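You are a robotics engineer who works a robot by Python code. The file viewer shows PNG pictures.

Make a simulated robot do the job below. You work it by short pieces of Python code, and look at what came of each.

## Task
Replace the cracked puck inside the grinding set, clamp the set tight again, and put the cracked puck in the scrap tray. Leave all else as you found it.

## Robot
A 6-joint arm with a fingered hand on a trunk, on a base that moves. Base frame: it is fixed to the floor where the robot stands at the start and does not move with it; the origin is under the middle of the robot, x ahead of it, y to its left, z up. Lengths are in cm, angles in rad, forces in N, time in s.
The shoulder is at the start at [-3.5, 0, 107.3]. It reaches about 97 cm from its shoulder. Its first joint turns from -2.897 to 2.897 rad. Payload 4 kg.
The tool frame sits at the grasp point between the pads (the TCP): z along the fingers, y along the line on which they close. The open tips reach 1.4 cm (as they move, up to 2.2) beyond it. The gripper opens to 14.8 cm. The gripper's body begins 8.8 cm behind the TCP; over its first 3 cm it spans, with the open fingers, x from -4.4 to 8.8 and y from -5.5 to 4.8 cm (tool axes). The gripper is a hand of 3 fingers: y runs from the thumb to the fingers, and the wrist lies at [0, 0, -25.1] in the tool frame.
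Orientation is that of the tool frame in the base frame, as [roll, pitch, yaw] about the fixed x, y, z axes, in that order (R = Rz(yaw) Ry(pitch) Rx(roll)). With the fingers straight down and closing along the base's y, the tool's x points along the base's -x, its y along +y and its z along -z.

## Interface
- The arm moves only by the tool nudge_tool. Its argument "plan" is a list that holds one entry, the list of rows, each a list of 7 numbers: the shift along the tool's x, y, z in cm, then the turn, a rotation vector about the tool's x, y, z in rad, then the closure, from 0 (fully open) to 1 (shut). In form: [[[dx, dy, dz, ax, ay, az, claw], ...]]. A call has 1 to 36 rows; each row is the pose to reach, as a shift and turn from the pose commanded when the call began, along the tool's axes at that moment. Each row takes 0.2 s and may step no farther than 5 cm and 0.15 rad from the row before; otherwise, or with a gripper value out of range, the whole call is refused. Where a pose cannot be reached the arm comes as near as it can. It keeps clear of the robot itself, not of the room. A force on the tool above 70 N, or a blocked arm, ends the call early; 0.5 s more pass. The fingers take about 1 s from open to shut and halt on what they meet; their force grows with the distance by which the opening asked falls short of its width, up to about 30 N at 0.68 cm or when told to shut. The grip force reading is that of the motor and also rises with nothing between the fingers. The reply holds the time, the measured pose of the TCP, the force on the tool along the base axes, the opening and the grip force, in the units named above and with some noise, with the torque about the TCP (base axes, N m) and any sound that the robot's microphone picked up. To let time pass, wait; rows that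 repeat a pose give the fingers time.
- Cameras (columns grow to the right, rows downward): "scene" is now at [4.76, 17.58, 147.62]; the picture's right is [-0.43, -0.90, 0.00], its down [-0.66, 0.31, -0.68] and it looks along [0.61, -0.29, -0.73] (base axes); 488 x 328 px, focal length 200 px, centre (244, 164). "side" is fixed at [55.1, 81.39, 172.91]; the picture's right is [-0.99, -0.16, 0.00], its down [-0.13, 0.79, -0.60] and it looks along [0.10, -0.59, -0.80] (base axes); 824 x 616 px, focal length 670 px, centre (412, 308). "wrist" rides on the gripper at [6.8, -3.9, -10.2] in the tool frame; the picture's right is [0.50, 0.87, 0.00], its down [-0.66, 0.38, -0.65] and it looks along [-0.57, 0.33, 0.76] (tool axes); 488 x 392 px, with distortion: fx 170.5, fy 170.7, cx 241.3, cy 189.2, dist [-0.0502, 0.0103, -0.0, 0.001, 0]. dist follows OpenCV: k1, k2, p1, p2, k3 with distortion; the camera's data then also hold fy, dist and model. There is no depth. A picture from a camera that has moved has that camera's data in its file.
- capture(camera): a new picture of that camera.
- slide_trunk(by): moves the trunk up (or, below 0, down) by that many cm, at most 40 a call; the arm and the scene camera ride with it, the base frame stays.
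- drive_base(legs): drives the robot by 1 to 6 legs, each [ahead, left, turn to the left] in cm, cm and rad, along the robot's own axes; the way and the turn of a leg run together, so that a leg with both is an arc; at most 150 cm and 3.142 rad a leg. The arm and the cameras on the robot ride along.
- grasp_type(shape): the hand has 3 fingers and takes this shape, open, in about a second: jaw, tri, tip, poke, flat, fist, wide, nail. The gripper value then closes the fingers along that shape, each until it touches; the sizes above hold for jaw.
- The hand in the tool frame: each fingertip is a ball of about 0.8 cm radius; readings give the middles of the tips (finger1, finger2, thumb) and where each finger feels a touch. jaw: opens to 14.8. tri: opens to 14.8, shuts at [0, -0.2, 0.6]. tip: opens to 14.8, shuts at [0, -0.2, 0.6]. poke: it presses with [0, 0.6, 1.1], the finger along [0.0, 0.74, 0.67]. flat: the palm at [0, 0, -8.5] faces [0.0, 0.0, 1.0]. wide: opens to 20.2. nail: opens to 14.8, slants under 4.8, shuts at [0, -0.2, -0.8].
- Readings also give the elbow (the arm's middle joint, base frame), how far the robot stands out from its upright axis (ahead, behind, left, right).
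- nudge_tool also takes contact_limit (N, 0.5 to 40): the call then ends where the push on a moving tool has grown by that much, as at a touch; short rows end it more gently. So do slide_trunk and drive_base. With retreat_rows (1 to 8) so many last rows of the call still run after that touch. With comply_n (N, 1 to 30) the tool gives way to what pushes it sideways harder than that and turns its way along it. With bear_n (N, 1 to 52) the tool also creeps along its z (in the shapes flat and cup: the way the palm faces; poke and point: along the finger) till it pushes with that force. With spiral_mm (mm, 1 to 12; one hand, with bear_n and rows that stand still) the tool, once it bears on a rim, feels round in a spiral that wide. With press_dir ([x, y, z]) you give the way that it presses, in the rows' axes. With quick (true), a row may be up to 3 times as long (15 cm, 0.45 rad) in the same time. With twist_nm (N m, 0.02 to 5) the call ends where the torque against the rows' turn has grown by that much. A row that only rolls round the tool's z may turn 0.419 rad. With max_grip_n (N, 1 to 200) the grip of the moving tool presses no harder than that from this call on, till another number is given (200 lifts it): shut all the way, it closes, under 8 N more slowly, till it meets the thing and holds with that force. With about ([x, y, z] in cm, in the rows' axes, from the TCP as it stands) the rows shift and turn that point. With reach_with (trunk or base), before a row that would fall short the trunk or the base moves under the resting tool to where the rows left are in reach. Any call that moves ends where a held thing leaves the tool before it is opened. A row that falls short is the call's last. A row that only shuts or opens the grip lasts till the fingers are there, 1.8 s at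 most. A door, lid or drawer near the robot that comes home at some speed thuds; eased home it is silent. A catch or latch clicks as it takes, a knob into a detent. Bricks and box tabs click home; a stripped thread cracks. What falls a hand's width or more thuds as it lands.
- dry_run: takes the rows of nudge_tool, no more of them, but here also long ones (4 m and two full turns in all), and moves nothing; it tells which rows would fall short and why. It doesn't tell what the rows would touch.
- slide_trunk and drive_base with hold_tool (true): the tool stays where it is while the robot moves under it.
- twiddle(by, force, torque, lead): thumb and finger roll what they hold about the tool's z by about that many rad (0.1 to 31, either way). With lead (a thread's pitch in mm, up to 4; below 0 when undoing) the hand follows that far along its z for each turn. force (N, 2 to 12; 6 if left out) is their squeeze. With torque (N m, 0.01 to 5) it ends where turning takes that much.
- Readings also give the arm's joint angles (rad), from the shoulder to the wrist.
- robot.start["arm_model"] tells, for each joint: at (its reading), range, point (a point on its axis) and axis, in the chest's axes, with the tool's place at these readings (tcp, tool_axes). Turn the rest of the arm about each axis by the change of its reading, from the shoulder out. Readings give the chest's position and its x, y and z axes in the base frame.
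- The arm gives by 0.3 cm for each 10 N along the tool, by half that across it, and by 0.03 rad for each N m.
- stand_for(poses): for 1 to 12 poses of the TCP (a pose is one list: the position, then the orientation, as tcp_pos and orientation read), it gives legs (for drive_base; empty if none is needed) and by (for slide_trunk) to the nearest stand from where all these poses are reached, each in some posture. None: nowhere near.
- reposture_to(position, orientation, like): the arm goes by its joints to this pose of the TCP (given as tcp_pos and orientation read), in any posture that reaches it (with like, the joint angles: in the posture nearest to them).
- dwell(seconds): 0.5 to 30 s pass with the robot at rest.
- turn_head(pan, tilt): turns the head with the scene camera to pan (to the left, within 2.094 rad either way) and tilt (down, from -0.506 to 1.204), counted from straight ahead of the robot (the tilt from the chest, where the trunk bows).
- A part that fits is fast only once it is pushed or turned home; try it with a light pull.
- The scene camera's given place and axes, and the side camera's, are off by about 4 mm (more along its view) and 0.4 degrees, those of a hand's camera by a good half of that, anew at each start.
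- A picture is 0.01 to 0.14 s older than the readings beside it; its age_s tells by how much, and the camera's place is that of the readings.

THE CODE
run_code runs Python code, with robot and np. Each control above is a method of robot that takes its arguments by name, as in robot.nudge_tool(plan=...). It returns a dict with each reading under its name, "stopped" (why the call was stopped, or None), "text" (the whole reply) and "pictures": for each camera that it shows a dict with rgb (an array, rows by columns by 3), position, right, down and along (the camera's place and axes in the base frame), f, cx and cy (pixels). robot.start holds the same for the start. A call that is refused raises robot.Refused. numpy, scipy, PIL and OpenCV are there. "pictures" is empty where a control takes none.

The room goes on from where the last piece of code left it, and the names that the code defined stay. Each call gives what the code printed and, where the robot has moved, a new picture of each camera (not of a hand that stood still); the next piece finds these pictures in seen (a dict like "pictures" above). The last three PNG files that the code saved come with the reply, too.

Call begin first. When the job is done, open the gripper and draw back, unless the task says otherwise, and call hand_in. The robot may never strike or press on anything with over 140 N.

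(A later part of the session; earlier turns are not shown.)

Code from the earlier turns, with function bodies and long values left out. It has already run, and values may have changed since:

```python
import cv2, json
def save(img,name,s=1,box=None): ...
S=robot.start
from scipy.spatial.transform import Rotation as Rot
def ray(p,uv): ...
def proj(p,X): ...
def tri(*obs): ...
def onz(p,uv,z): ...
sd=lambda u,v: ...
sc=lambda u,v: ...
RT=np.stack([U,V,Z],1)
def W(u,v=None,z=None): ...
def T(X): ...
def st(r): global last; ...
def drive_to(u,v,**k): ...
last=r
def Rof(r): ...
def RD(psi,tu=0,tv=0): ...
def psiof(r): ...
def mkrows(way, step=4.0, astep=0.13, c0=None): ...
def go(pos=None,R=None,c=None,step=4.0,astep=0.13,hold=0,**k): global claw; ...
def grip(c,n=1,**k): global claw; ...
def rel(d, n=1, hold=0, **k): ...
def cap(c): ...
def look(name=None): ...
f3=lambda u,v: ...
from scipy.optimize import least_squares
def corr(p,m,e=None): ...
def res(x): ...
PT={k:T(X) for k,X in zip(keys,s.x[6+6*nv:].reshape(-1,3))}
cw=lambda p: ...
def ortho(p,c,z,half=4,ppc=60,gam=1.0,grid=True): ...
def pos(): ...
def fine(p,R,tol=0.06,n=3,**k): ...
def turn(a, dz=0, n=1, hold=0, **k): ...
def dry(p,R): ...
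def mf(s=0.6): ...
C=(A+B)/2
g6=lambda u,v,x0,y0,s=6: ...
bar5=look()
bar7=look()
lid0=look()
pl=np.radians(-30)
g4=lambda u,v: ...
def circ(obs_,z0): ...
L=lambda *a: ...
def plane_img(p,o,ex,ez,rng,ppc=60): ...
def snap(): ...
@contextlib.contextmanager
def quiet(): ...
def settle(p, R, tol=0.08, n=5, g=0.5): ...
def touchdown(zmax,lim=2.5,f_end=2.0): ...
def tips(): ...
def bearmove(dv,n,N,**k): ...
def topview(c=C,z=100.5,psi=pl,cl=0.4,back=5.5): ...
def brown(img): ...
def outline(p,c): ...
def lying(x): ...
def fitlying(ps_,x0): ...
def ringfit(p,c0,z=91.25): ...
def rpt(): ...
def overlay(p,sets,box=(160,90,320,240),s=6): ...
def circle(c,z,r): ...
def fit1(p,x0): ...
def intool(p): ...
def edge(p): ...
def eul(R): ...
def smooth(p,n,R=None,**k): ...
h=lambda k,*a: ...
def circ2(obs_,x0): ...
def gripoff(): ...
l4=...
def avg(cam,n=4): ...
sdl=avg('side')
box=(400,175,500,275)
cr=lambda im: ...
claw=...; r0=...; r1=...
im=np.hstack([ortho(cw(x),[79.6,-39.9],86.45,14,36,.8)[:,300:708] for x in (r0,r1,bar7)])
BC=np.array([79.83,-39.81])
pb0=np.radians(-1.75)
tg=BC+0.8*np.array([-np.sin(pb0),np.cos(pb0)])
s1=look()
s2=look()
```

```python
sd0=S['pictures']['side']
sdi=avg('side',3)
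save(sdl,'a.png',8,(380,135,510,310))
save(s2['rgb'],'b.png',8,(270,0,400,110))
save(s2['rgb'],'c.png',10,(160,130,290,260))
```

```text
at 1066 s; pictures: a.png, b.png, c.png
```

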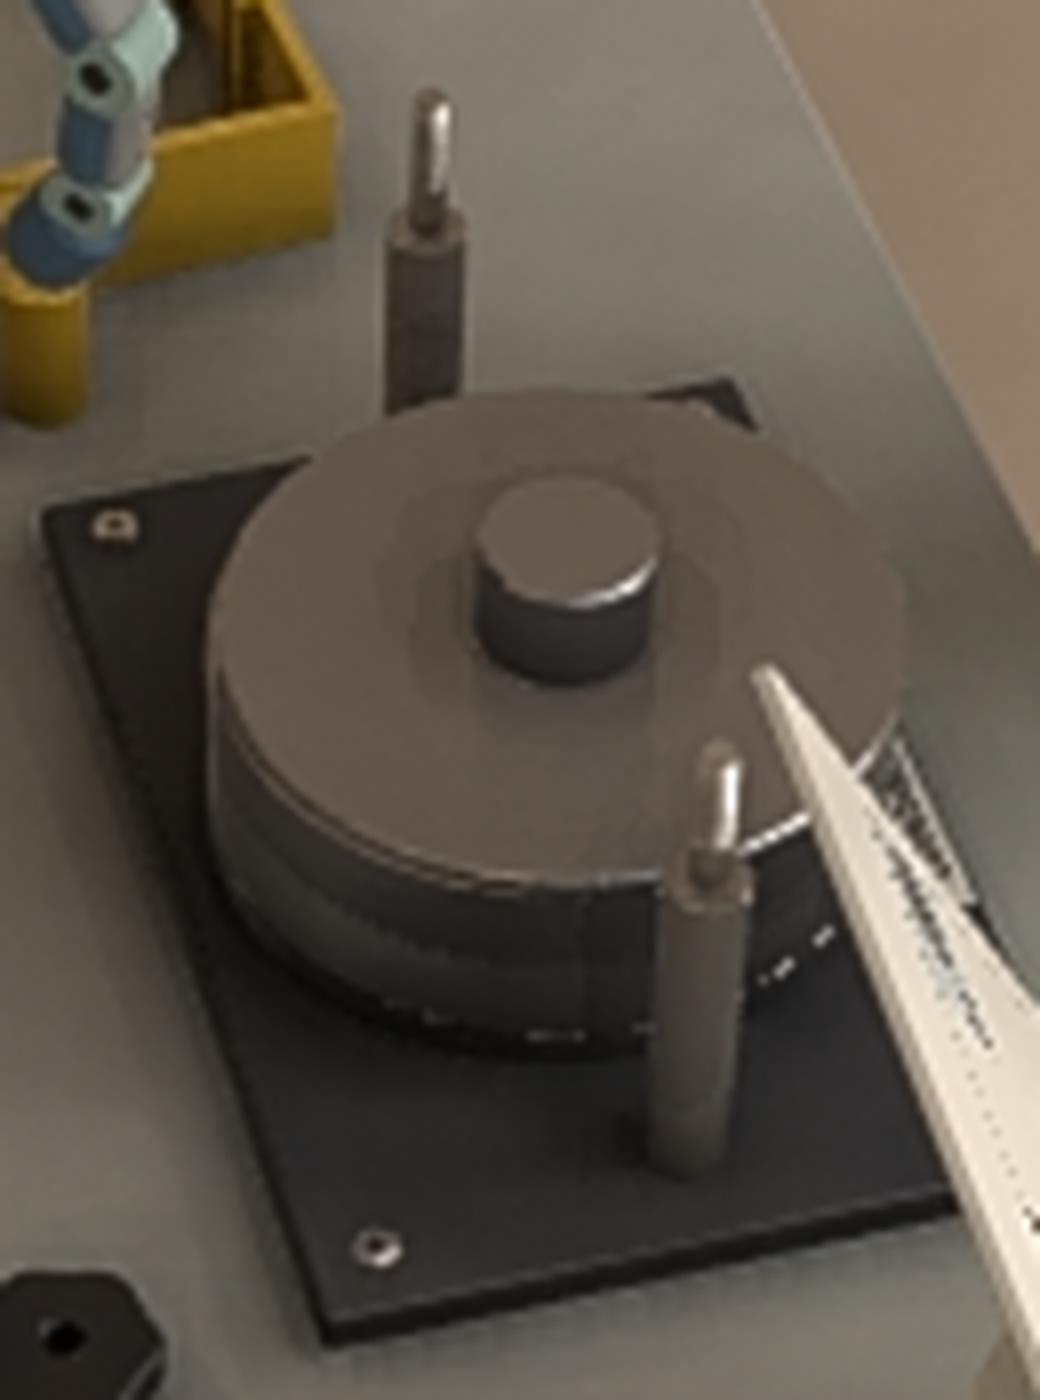

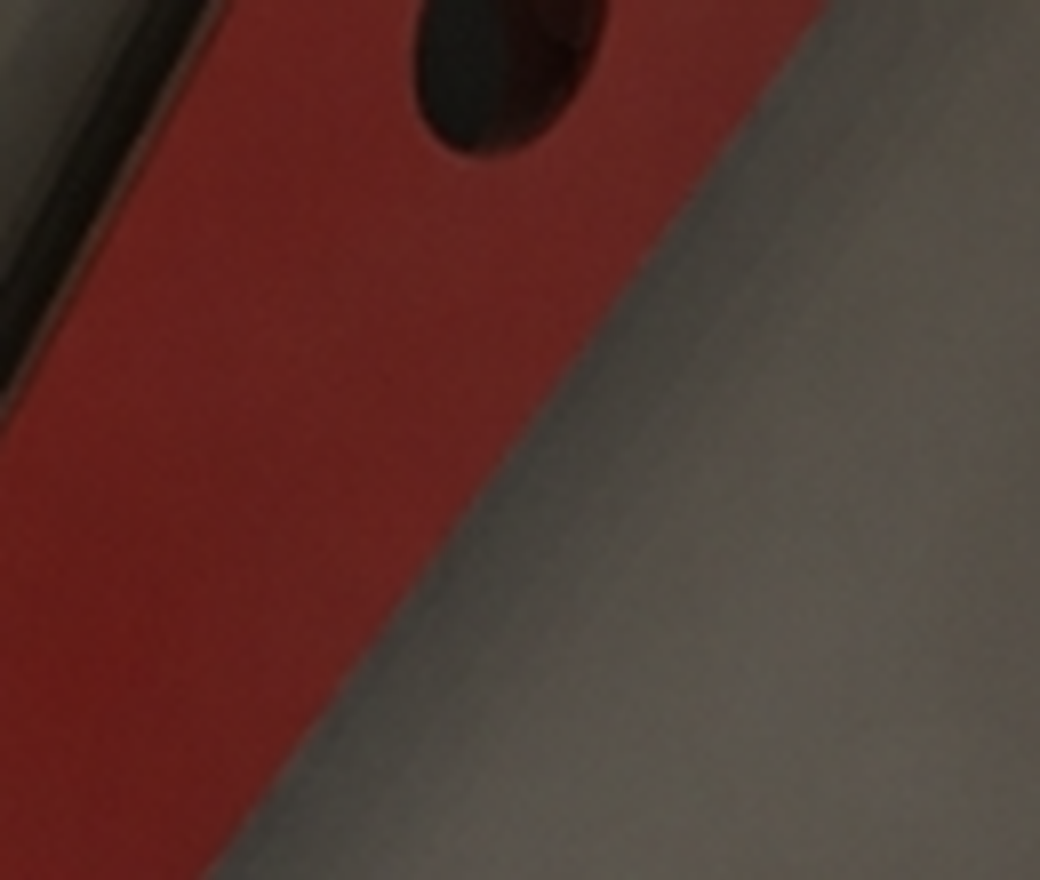

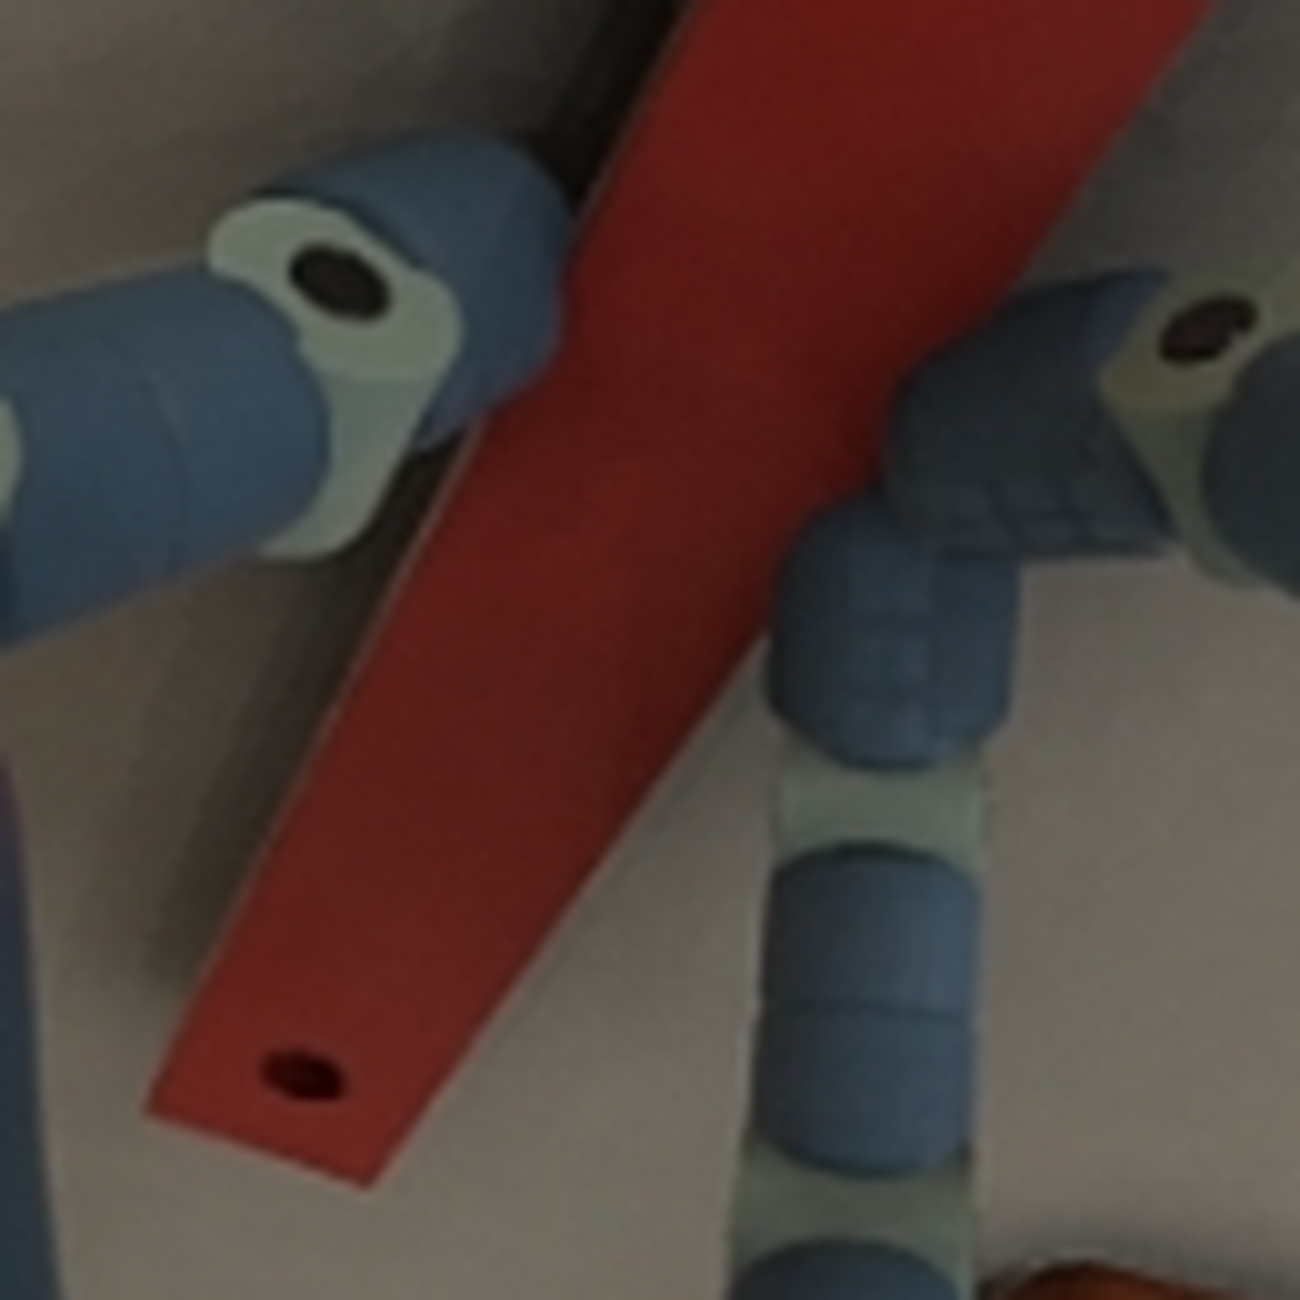

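```python
sp=[(W(PT['A']+[0,0,.1]),g6(432,98,380,135,8)),(W(PT['B']+[0,0,.1]),g6(719,753,380,135,8)),(W(PT['fr']),g6(114,524,380,135,8)),(W(PT['fl']),g6(377,1246,380,135,8)),(W(PT['yb']),g6(340,355,300,80,4))]
s=least_squares(lambda m:np.concatenate([(proj(corr(sd0,m),X)[0]-uv)/.4 for X,uv in sp]+[m[:3]/.5,m[3:]/.007]),np.zeros(6));MS=s.x;print(MS,s.fun[:10]*.4)
cs_=corr(sd0,MS)
def red(img):
    f=img.astype('f4');return (f[...,0]-0.5*(f[...,1]+f[...,2]))
from scipy.ndimage import map_coordinates
DIM=dict(L=11.72,W=1.34,H=0.48)
def barpts(D):
    L,Wd,H=D['L'],D['W'],D['H'];P=[];N=[];G=[]
    for x in np.linspace(-L+.4,L-.4,50):
        for s_ in(1,-1): P.append([x,s_*Wd,0]);N.append([0,s_,0]);G.append(0)
    for y in np.linspace(-Wd+.25,Wd-.25,10):
        for s_ in(1,-1): P.append([s_*L,y,0]);N.append([s_,0,0]);G.append(1)
    for a in np.linspace(0,2*np.pi,20,endpoint=False):
        for s_ in(1,-1): P.append([s_*10+H*np.cos(a),H*np.sin(a),0]);N.append([-np.cos(a),-np.sin(a),0]);G.append(2)
    return np.array(P),np.array(N,float),np.array(G)
def place(x,P): return W(P@Rot.from_euler('xyz',x[3:6]).as_matrix().T+x[:3])
def fitbar(cams,x0,freedim=False,rng=(6,3,2,1.5),verbose=True):
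    x=np.r_[x0[:6],DIM['L'],DIM['W'],DIM['H']]
    for R_ in rng:
        P,N,G=barpts(dict(L=x[6],W=x[7],H=x[8]));data=[]
        for c,w in cams:
            rd=cv2.GaussianBlur(red(c['rgb']),(0,0),0.6);uv=proj(c,place(x,P));n=proj(c,place(x,P+.05*N))-uv
            tg_=proj(c,place(x,P+.05*np.cross(N,[0,0,1])))-uv;nn=np.stack([tg_[:,1],-tg_[:,0]],1);nn*=np.sign((nn*n).sum(1))[:,None];nn/=np.linalg.norm(nn,axis=1)[:,None]
            ts=np.arange(-R_,R_+.01,.1);q=uv[:,None]+ts[None,:,None]*nn[:,None]
            f=lambda q:map_coordinates(rd,[q[...,1],q[...,0]],order=3,mode='nearest')
            g=f(q-.5*nn[:,None])-f(q+.5*nn[:,None]);k=g.argmax(1);ok=(g.max(1)>7)&(k>0)&(k<len(ts)-1)&(uv[:,0]>2)&(uv[:,1]>2)&(uv[:,0]<rd.shape[1]-3)&(uv[:,1]<rd.shape[0]-3)
            if 'dist' not in c: ok&=(G==2)|(c.get('all',False))
            data.append((c,w,ok,q[np.arange(len(k)),k],nn))
        def rs(y):
            P,_,_=barpts(dict(L=y[6],W=y[7],H=y[8]))
            o=[w*((proj(c,place(y,P))-q)*nn).sum(1)[ok] for c,w,ok,q,nn in data]
            return np.concatenate(o+[(y[6:]-[DIM['L'],DIM['W'],DIM['H']])*(1 if freedim else 300),(y[3:4]-x0[3])*1])
        s=least_squares(rs,x,loss='cauchy',f_scale=.3,x_scale=[1,1,1,.1,.1,.1,1,1,1]);x=s.x
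    if verbose: print('bar',x[:3],'rpy deg',np.degrees(x[3:6]),'dim',x[6:],'n',[int(d[2].sum()) for d in data],'med',np.median(np.abs(s.fun)).round(2))
    return x
sdl_=dict(cs_);sdl_['rgb']=sdl
xt=fitbar([(cw(r0),1),(cw(r1),1),(cw(bar7),1)],np.array([79.83,-39.81,86.05,0,0,np.radians(-1.75)]),True)
DIM=dict(L=xt[6],W=xt[7],H=xt[8])
sdi_=dict(cs_);sdi_['rgb']=sdi
x0=np.array([79.95,-39.95,87.3,0.1,0,np.radians(-1.75)])
xw=fitbar([(cw(s2),1)],x0)
xb=fitbar([(cw(s2),1),(sdi_,1)],xw)
x5=fitbar([(cw(bar5),1)],np.array([56.65,-25.8,99.8,0,0,-np.pi/2]))
print(T(s2['tcp']),T(bar5['tcp']))
save(overlay(s2,[(place(xw,barpts(DIM)[0]),(0,255,0))],box=(160,0,390,260),s=4),'a.png')
```

```text
[-0.3  -0.26 -0.   -0.    0.    0.  ] [-0.13 -0.17  0.04 -0.19  0.19  0.21 -0.3   0.1   0.21  0.07]
bar [ 79.79 -39.82  86.05] rpy deg [-0.02 -0.3  -1.84] dim [11.76  1.41  0.46] n [156, 146, 153] med 0.24
bar [ 79.81 -40.05  86.97] rpy deg [ 1.85 -0.38 -0.33] dim [11.76  1.41  0.46] n [127] med 0.1
bar [ 79.82 -40.06  86.98] rpy deg [ 1.72 -0.29 -0.31] dim [11.76  1.41  0.46] n [127, 40] med 0.1
bar [ 56.44 -25.82  99.72] rpy deg [  0.44   0.56 -88.65] dim [11.76  1.41  0.46] n [102] med 0.1
[ 80.   -39.12  87.43] [ 57.76 -25.65  99.8 ]
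at 1066 s; pictures: a.png
```

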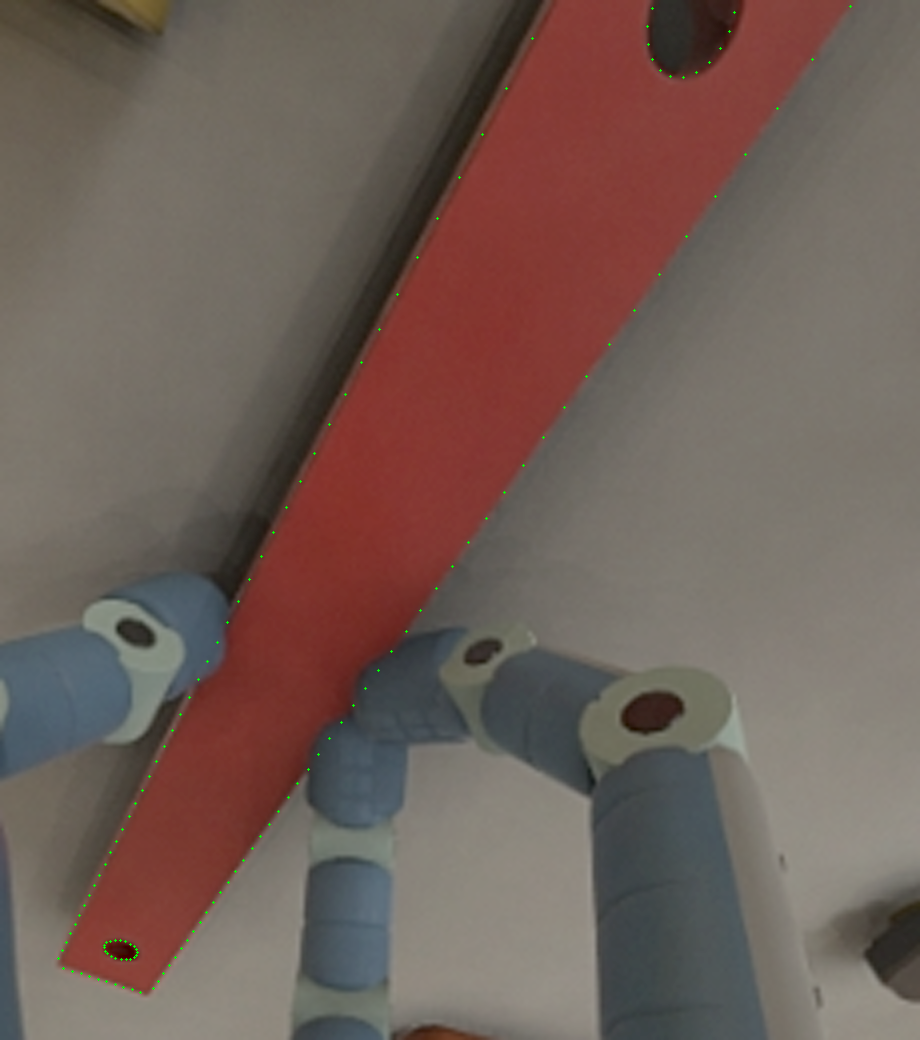

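```python
def barstate(x0,side=True):
    with quiet(): w=look()
    cams=[(cw(w),1)]
    x=fitbar(cams,x0,verbose=False)
    if side:
        s_=dict(cs_);s_['rgb']=avg('side',2);x=fitbar(cams+[(s_,1)],x,rng=(3,2,1.5),verbose=False)
    Rb=RT@Rot.from_euler('xyz',x[3:6]).as_matrix()
    rel_=(w['R'].T@(W(x[:3])-w['tcp']),w['R'].T@Rb)
    print('bar',x[:3],'rpy',np.degrees(x[3:6]),'in tool',rel_[0],np.degrees(Rot.from_matrix(rel_[1]@np.diag([-1,1,-1])).as_rotvec()))
    return x,rel_,w
def barpred(rel_):
    R=Rof(last);return np.r_[T(np.array(last['tcp_pos'])+R@rel_[0]),Rot.from_matrix(RT.T@R@rel_[1]).as_euler('xyz')]
def tool_for(rel_,p,rpy):
    R=RT@Rot.from_euler('xyz',rpy).as_matrix()@rel_[1].T
    return T(W(p)-R@rel_[0]),R
xb,BR,w=barstate(xb)
pit=np.radians(2.9)
p_,R_=tool_for(BR,[79.8,-36,88],[0,pit,0]);smooth(p_,12,R_)
p_,R_=tool_for(BR,[74.6,-32.8,87.7],[0,pit,0]);smooth(p_,14,R_)
xb,BR,w=barstate(barpred(BR))
r=rel([0,0,-1.4],n=14,contact_limit=3);f=mf()
for i in range(8):
    if f[2]>0:break
    with quiet(): r=rel([0,0,-0.08])
    f=mf()
xb,BR,w=barstate(barpred(BR));tips()
```

```text
bar [ 79.82 -40.06  86.98] rpy [ 1.47 -0.34 -0.32] in tool [ 0.16 -0.95  0.45] [-1.39 -0.03 -1.48]
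t 1069.3 stop None | tcpT [ 79.87 -35.02  88.53] ori [-3.111, -0.061, -2.743] F [-0.74 -0.43 -1.4 ] M [ 0.03 -0.01  0.02] w 3.24 gf 20.2
t 1072.5 stop None | tcpT [ 74.89 -31.66  87.86] ori [-3.116, -0.047, -2.744] F [-0.7  -0.34 -3.1 ] M [ 0.01 -0.    0.  ] w 3.24 gf 20.2
bar [ 74.66 -32.67  87.59] rpy [ 0.4   3.31 -1.22] in tool [ 0.18 -1.01  0.31] [-1.85  0.61 -0.31]
t 1075.6 stop stopped in row 11: the force on the tool changed by as much as was asked; the commanded pose now lies on the row's line, as far along as the tool got | tcpT [ 74.96 -31.79  87.11] ori [-3.116, -0.047, -2.744] F [ 0.13  0.05 -1.9 ] M [0.   0.01 0.03] w 3.17 gf 20.6
  pos [ 74.96 -31.79  87.11] meanF [ 0.32  0.03 -1.76] M [-0.01 -0.   -0.03]
  pos [ 74.97 -31.79  87.1 ] meanF [ 0.05  0.21 -0.37] M [-0.02  0.03  0.01]
  pos [ 74.97 -31.77  87.07] meanF [-0.12  0.43  1.73] M [-0.1   0.01 -0.04]
bar [ 74.61 -32.88  86.74] rpy [-0.68  3.36 -1.39] in tool [ 0.31 -1.1   0.38] [-1.01  0.61 -0.09]
   r [1.32 0.82 2.91] z [-0.03  0.34  0.61] abs z [87.1  86.73 86.46] touch [[0.77, 0.36, 0.4], [-0.32, 0.39, 0.45], [0.0, -2.57, 0.55]] gf 19.8
at 1079 s; pictures: scene, wrist, side
```

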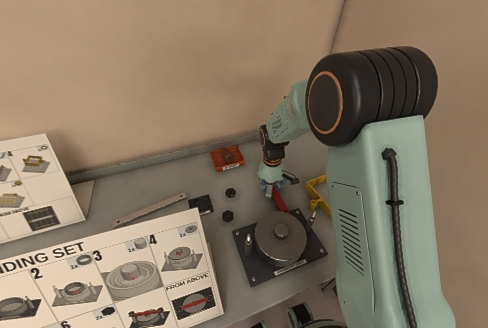

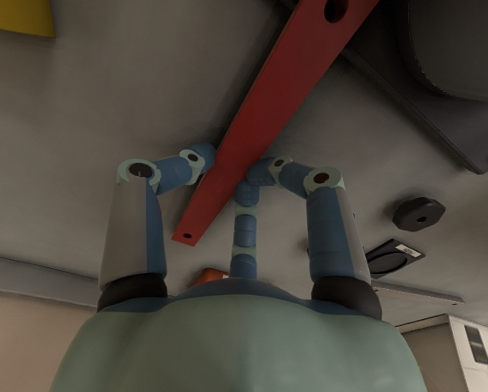

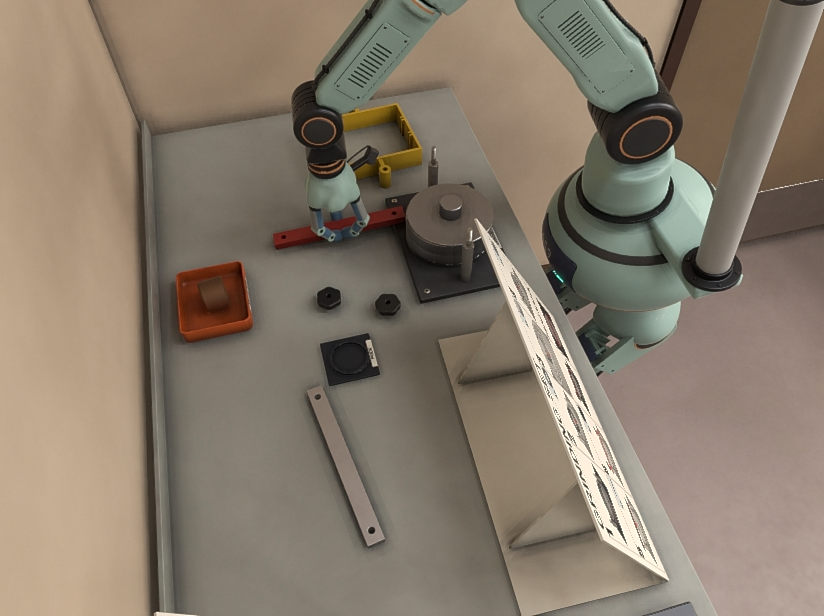

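```python
print(pos(), claw, xb)
p=look(); save(p['rgb'],'w.png',2)
s=cap('side'); save(s['rgb'],'s.png',1)
```

```text
[ 74.97 -31.77  87.07] 1.0 [ 74.61 -32.88  86.74  -0.01   0.06  -0.02  11.76   1.41   0.46]
t 1079.5 stop None | tcpT [ 74.97 -31.77  87.07] ori [-3.112, -0.048, -2.743] F [-1.23  0.44  2.5 ] M [-0.12  0.03 -0.02] w 3.18 gf 20.5
at 1079 s; pictures: scene, wrist, side, w.png, s.png
```

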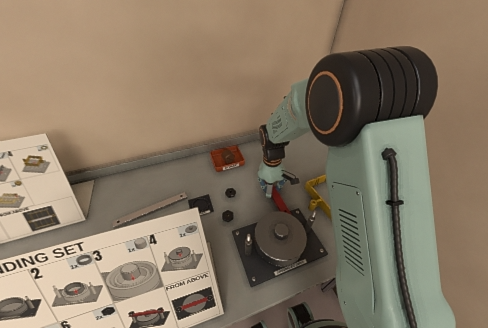

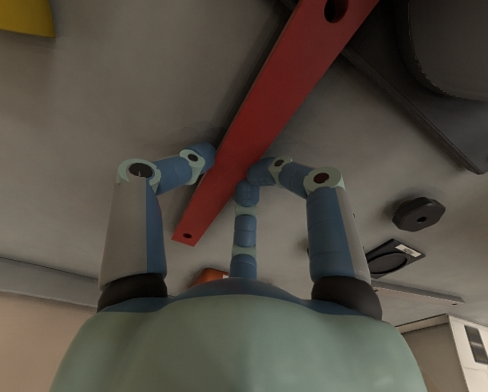

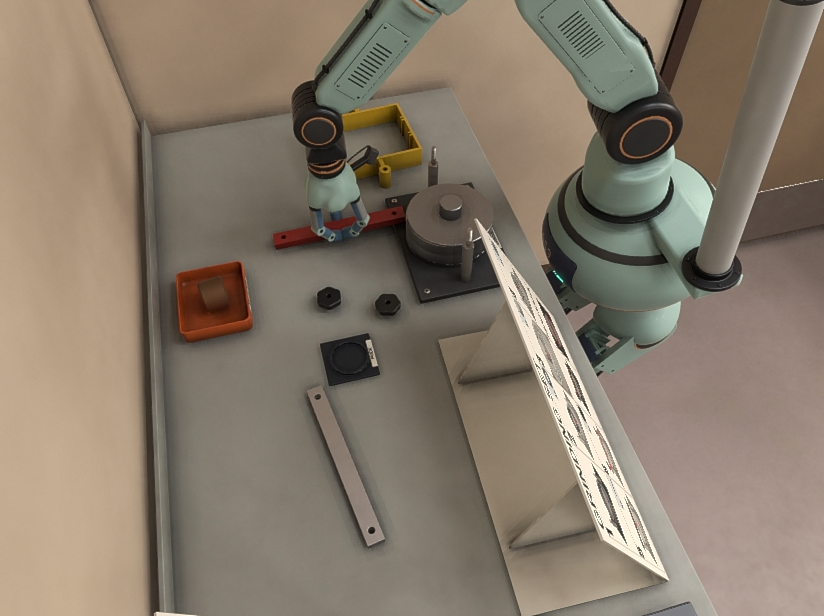

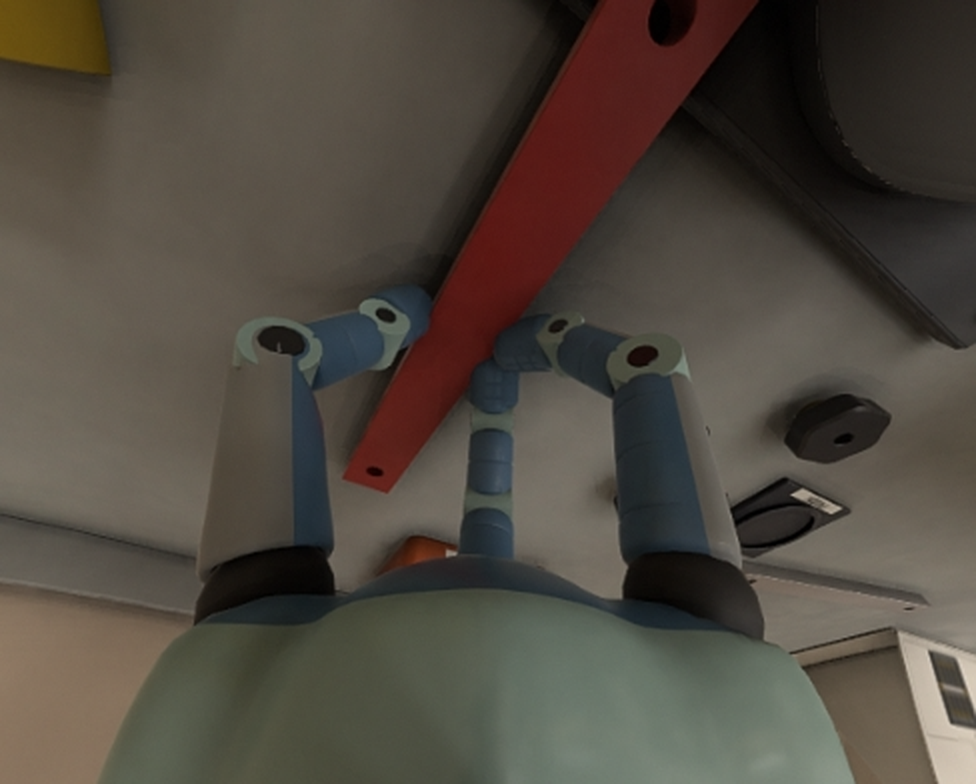

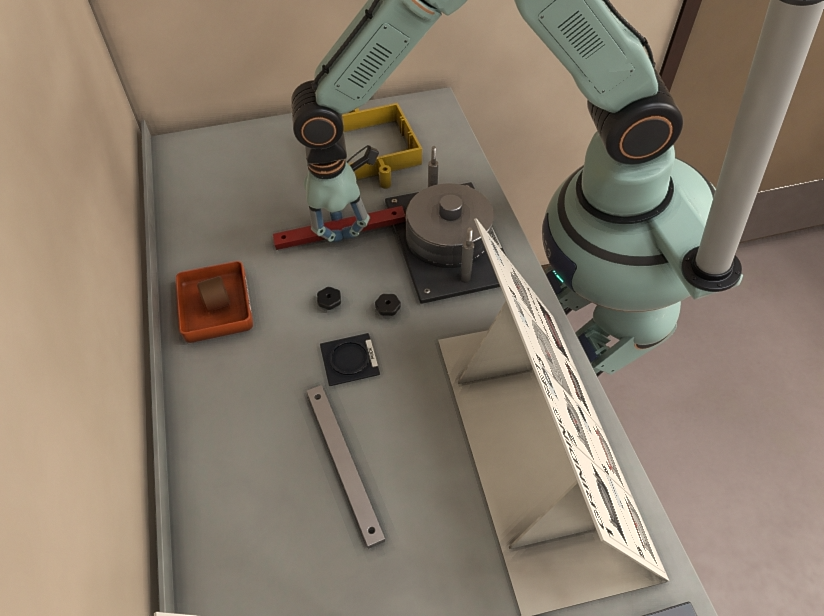

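```python
grip(1.0,3,max_grip_n=4); mf()
grip(0.5,3); f0=mf(); tips()
xb,BR,w=barstate(xb)
im=overlay(w,[(place(xb,barpts(DIM)[0]),(0,255,0))],box=(140,0,400,260),s=4)
save(im,'o.png',1)
```

```text
t 1080.5 stop None | tcpT [ 74.95 -31.83  87.08] ori [-3.114, -0.048, -2.741] F [ 0.23 -1.2   3.2 ] M [-0.01  0.04  0.07] w 3.42 gf 4.8
  pos [ 74.94 -31.83  87.09] meanF [-0.47 -1.33  2.56] M [-0.05  0.04  0.03]
t 1083.0 stop None | tcpT [ 74.94 -31.83  87.06] ori [-3.116, -0.048, -2.745] F [ 0.39 -0.83  0.6 ] M [ 0.03 -0.01  0.02] w 7.41 gf 0.2
  pos [ 74.94 -31.83  87.06] meanF [ 0.02  0.09 -0.17] M [-0.04 -0.01  0.  ]
   r [4.54 4.45 4.47] z [0.58 0.65 0.53] abs z [86.48 86.41 86.53] touch None gf 0.0
bar [ 74.64 -32.74  86.84] rpy [-0.29  2.91 -2.72] in tool [ 0.27 -0.91  0.26] [-1.23  0.18  1.14]
at 1084 s; pictures: scene, wrist, side, o.png
```

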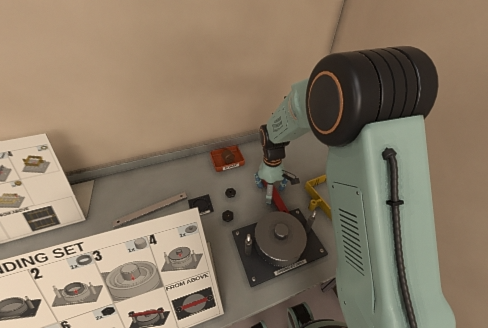

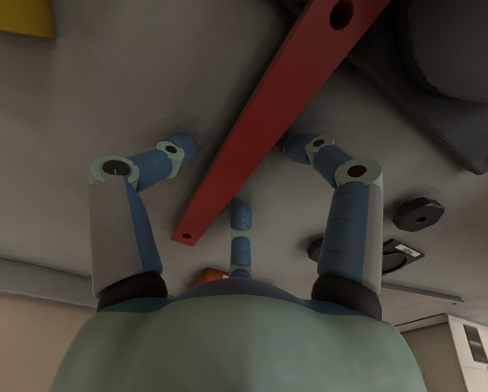

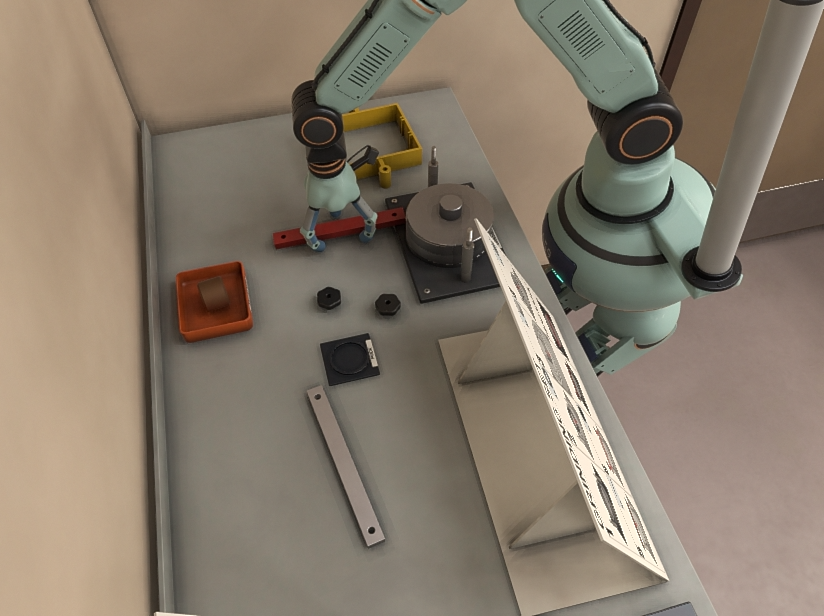

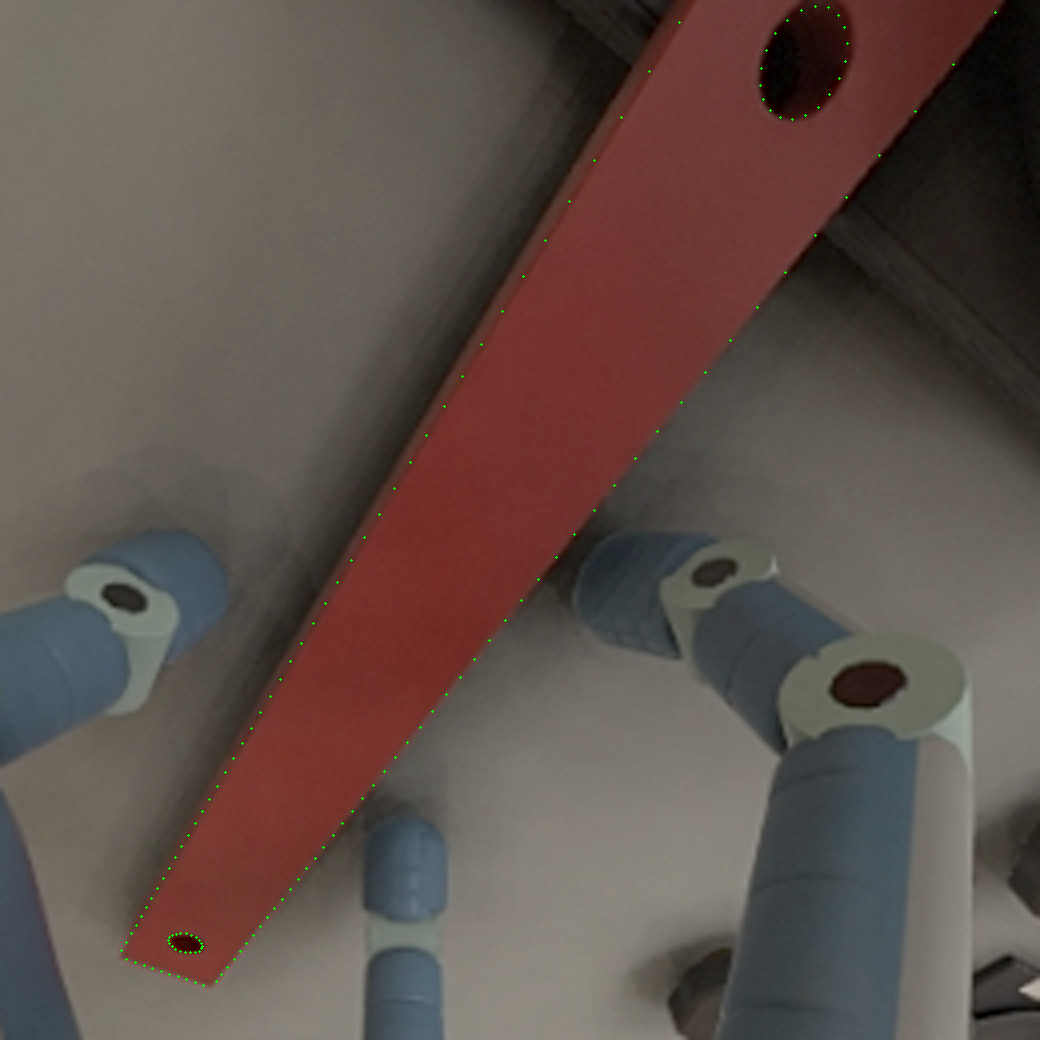

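```python
D_=np.diag([-1.,1,-1])
p,R=tool_for((np.array([0,-0.85,-0.22]),D_),xb[:3],[0,xb[4],xb[5]])
print(p)
smooth(p+[0,0,0.1],6,R); print(settle(p,R,tol=0.06)); mf()
grip(1.0,2,max_grip_n=8); mf(); tips()
grip(1.0,4,max_grip_n=20); mf(); tips()
xb,BR,w=barstate(xb)
im=overlay(w,[(place(xb,barpts(DIM)[0]),(0,255,0))],box=(140,0,400,260),s=4)
save(im,'o.png',1)
```

```text
[ 74.67 -31.89  86.62]
t 1085.6 stop None | tcpT [ 74.61 -31.94  86.68] ori [3.139, -0.046, -2.768] F [0.58 0.07 1.  ] M [ 0.04 -0.02  0.  ] w 7.44 gf 0.0
[ 74.68 -31.88  86.68]
  pos [ 74.67 -31.88  86.63] meanF [-1.64  0.76  5.05] M [ 0.11 -0.18  0.06]
t 1091.9 stop None | tcpT [ 74.72 -31.93  86.5 ] ori [-3.134, -0.057, -2.768] F [-0.51 -0.65  2.1 ] M [-0.06 -0.01 -0.02] w 3.95 gf 7.6
  pos [ 74.73 -31.9   86.52] meanF [0.3  0.52 1.15] M [-0.04  0.01 -0.1 ]
   r [2.32 3.19 2.45] z [0.52 0.35 0.59] abs z [86.   86.17 85.93] touch [[1.75, 0.82, 0.51], [-2.67, 0.88, 0.41], [-0.01, -1.89, 0.59]] gf 7.9
t 1093.6 stop None | tcpT [ 74.71 -31.91  86.51] ori [-3.134, -0.057, -2.768] F [0.02 1.75 1.7 ] M [-0.05 -0.01 -0.02] w 3.55 gf 20.4
  pos [ 74.71 -31.91  86.51] meanF [-0.62  0.7   0.95] M [-0.04 -0.02  0.04]
   r [2.03 2.44 2.45] z [0.46 0.27 0.59] abs z [86.05 86.24 85.92] touch [[1.64, 0.63, 0.37], [-2.0, 0.81, 0.32], [0.0, -1.95, 0.64]] gf 20.6
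bar [ 74.95 -32.49  86.7 ] rpy [-0.03  3.04 -2.09] in tool [-0.25 -0.56 -0.2 ] [-0.26 -0.17 -0.57]
at 1095 s; pictures: scene, wrist, side, o.png
```

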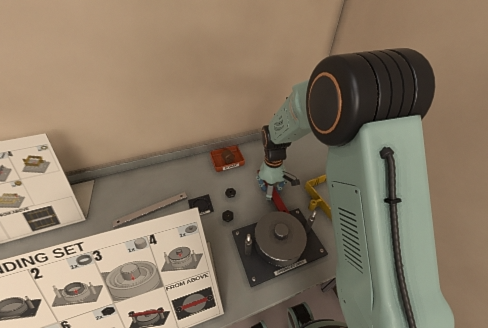

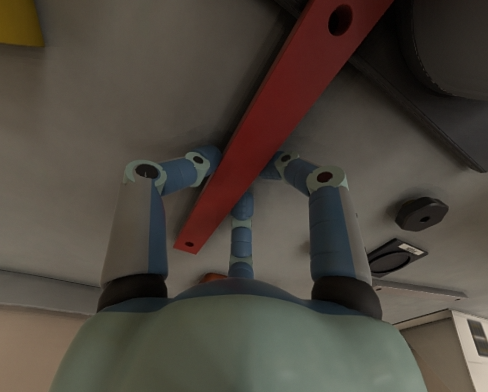

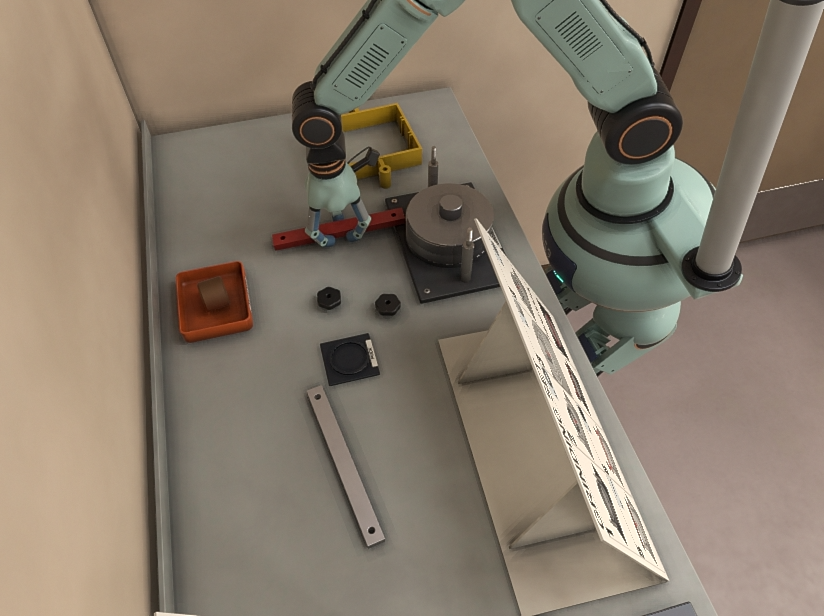

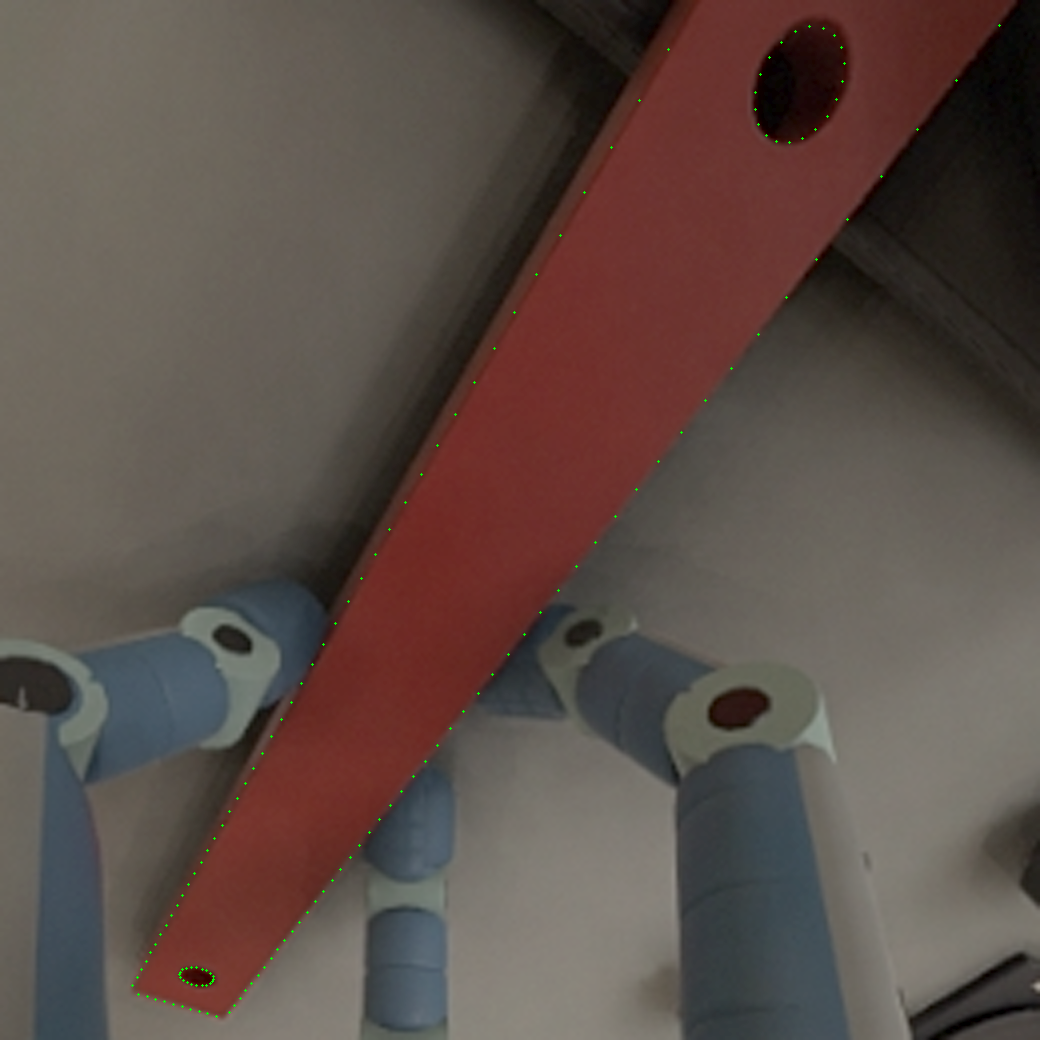

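```python
smooth(pos()+[0.5,0,1.6],8); mf(); tips()
xb,BR,w=barstate(barpred(BR))
smooth(pos()+[1.0,0,0.6],8); mf(1.5); tips()
xb,BR,w=barstate(barpred(BR))
im=overlay(w,[(place(xb,barpts(DIM)[0]),(0,255,0))],box=(140,0,400,260),s=4)
save(im,'o.png',1)
```

```text
t 1096.8 stop None | tcpT [ 75.22 -31.88  87.99] ori [-3.136, -0.059, -2.765] F [-0.3  -0.41 -1.8 ] M [0.06 0.02 0.02] w 3.64 gf 20.5
  pos [ 75.22 -31.88  87.99] meanF [-0.09 -0.1  -2.35] M [ 0.07 -0.04  0.  ]
   r [1.78 2.54 2.64] z [0.29 0.37 0.59] abs z [87.7  87.62 87.4 ] touch [[1.3, 0.74, 0.35], [-2.33, 0.48, 0.44], [0.0, -2.21, 0.62]] gf 19.8
bar [ 78.72 -34.49  90.57] rpy [ 7.66 24.63  3.41] in tool [-3.46 -2.46 -2.78] [-6.39 21.58 -4.62]
t 1099.9 stop None | tcpT [ 76.25 -31.89  88.65] ori [-3.136, -0.059, -2.765] F [-0.09  0.04 -2.1 ] M [0.02 0.   0.  ] w 3.64 gf 20.0
  pos [ 76.26 -31.9   88.65] meanF [-0.07  0.11 -2.24] M [0.02 0.08 0.01]
   r [1.83 2.66 2.64] z [0.37 0.27 0.59] abs z [88.28 88.38 88.06] touch [[1.24, 0.81, 0.35], [-2.39, 0.46, 0.28], [-0.04, -2.07, 0.6]] gf 19.5
bar [ 80.68 -34.6   91.09] rpy [ 9.25 25.2   4.38] in tool [-4.4  -2.5  -2.69] [-7.68 22.28 -5.21]
at 1102 s; pictures: scene, wrist, side, o.png
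```

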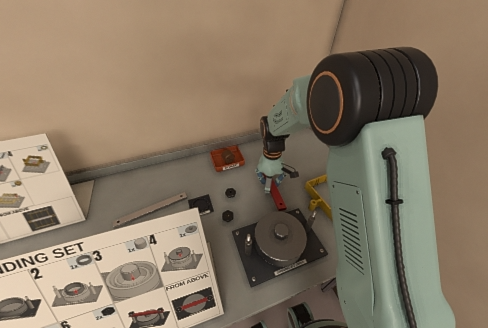

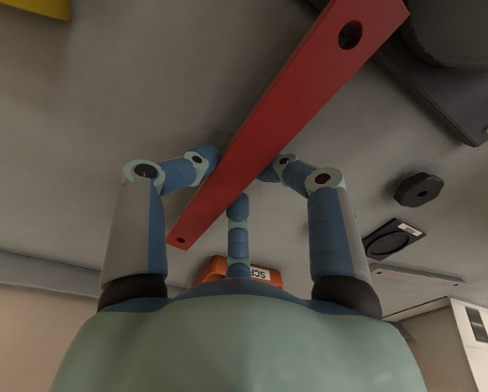

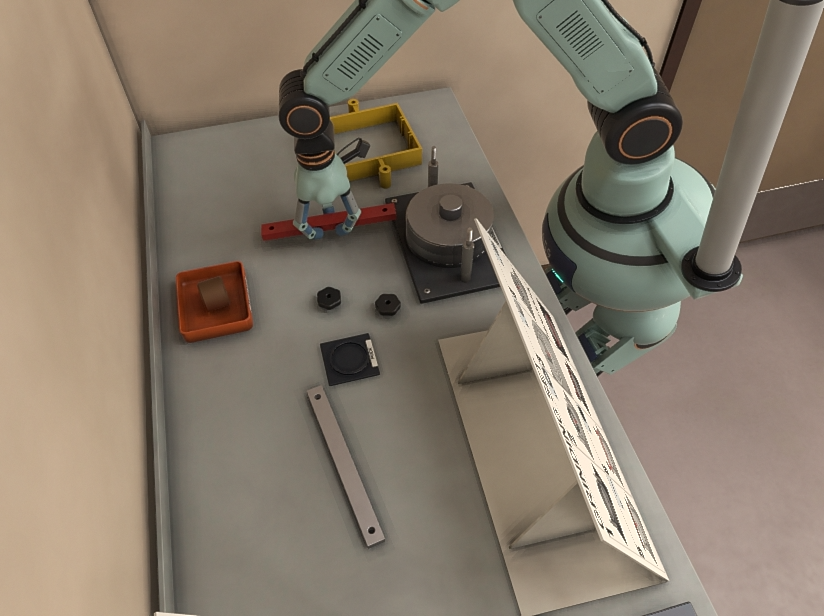

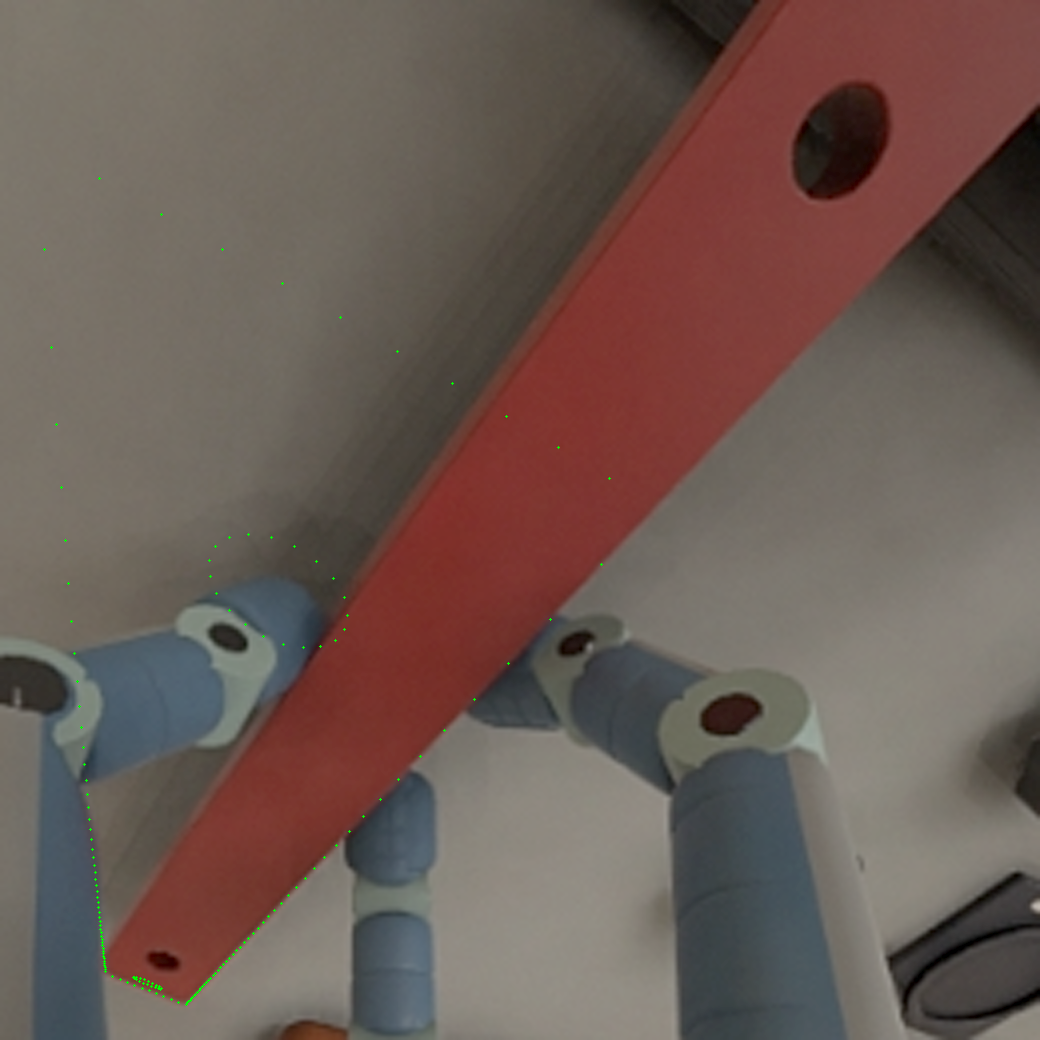

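```python
def barinit(c,x0):
    rd=cv2.GaussianBlur(red(c['rgb']),(0,0),0.6)
    m=(rd>0.5*np.percentile(rd[rd>15],50)).astype('u1')
    n,lab,stt,cen=cv2.connectedComponentsWithStats(m)
    mid=proj(c,place(x0,np.array([[-3.,0,0]])))[0].round().astype(int)
    k=lab[mid[1],mid[0]];m=(lab==k).astype('u1')
    return m
BRg=(np.array([-0.25,-0.56,-0.2]),D_@np.eye(3))
x0=barpred(BRg); c=cw(w)
def fromholes(c,x0,pn,pf):
    def rs(y):
        uv=proj(c,place(y,np.array([[-10.,0,0],[10,0,0]])))
        return np.r_[(uv-[pn,pf]).ravel(),(y[2]-x0[2])*10,(y[3]-x0[3])*100,(y[4]-x0[4])*10]
    return least_squares(rs,x0[:6]).x
x1=fromholes(c,x0,(350,34.5),(180.3,239.5));print(x1[:3],np.degrees(x1[3:]))
xb,BR,w=barstate(x1)
im=overlay(w,[(place(xb,barpts(DIM)[0]),(0,255,0))],box=(140,0,420,280),s=4)
save(im,'o.png',1)
```

```text
[ 76.47 -32.72  88.84] [-0.32  4.02 -7.13]
bar [ 76.53 -32.75  88.9 ] rpy [ 1.65  4.55 -7.01] in tool [-0.31 -0.85 -0.27] [-2.27  1.12  4.29]
at 1102 s; pictures: scene, wrist, side, o.png
```

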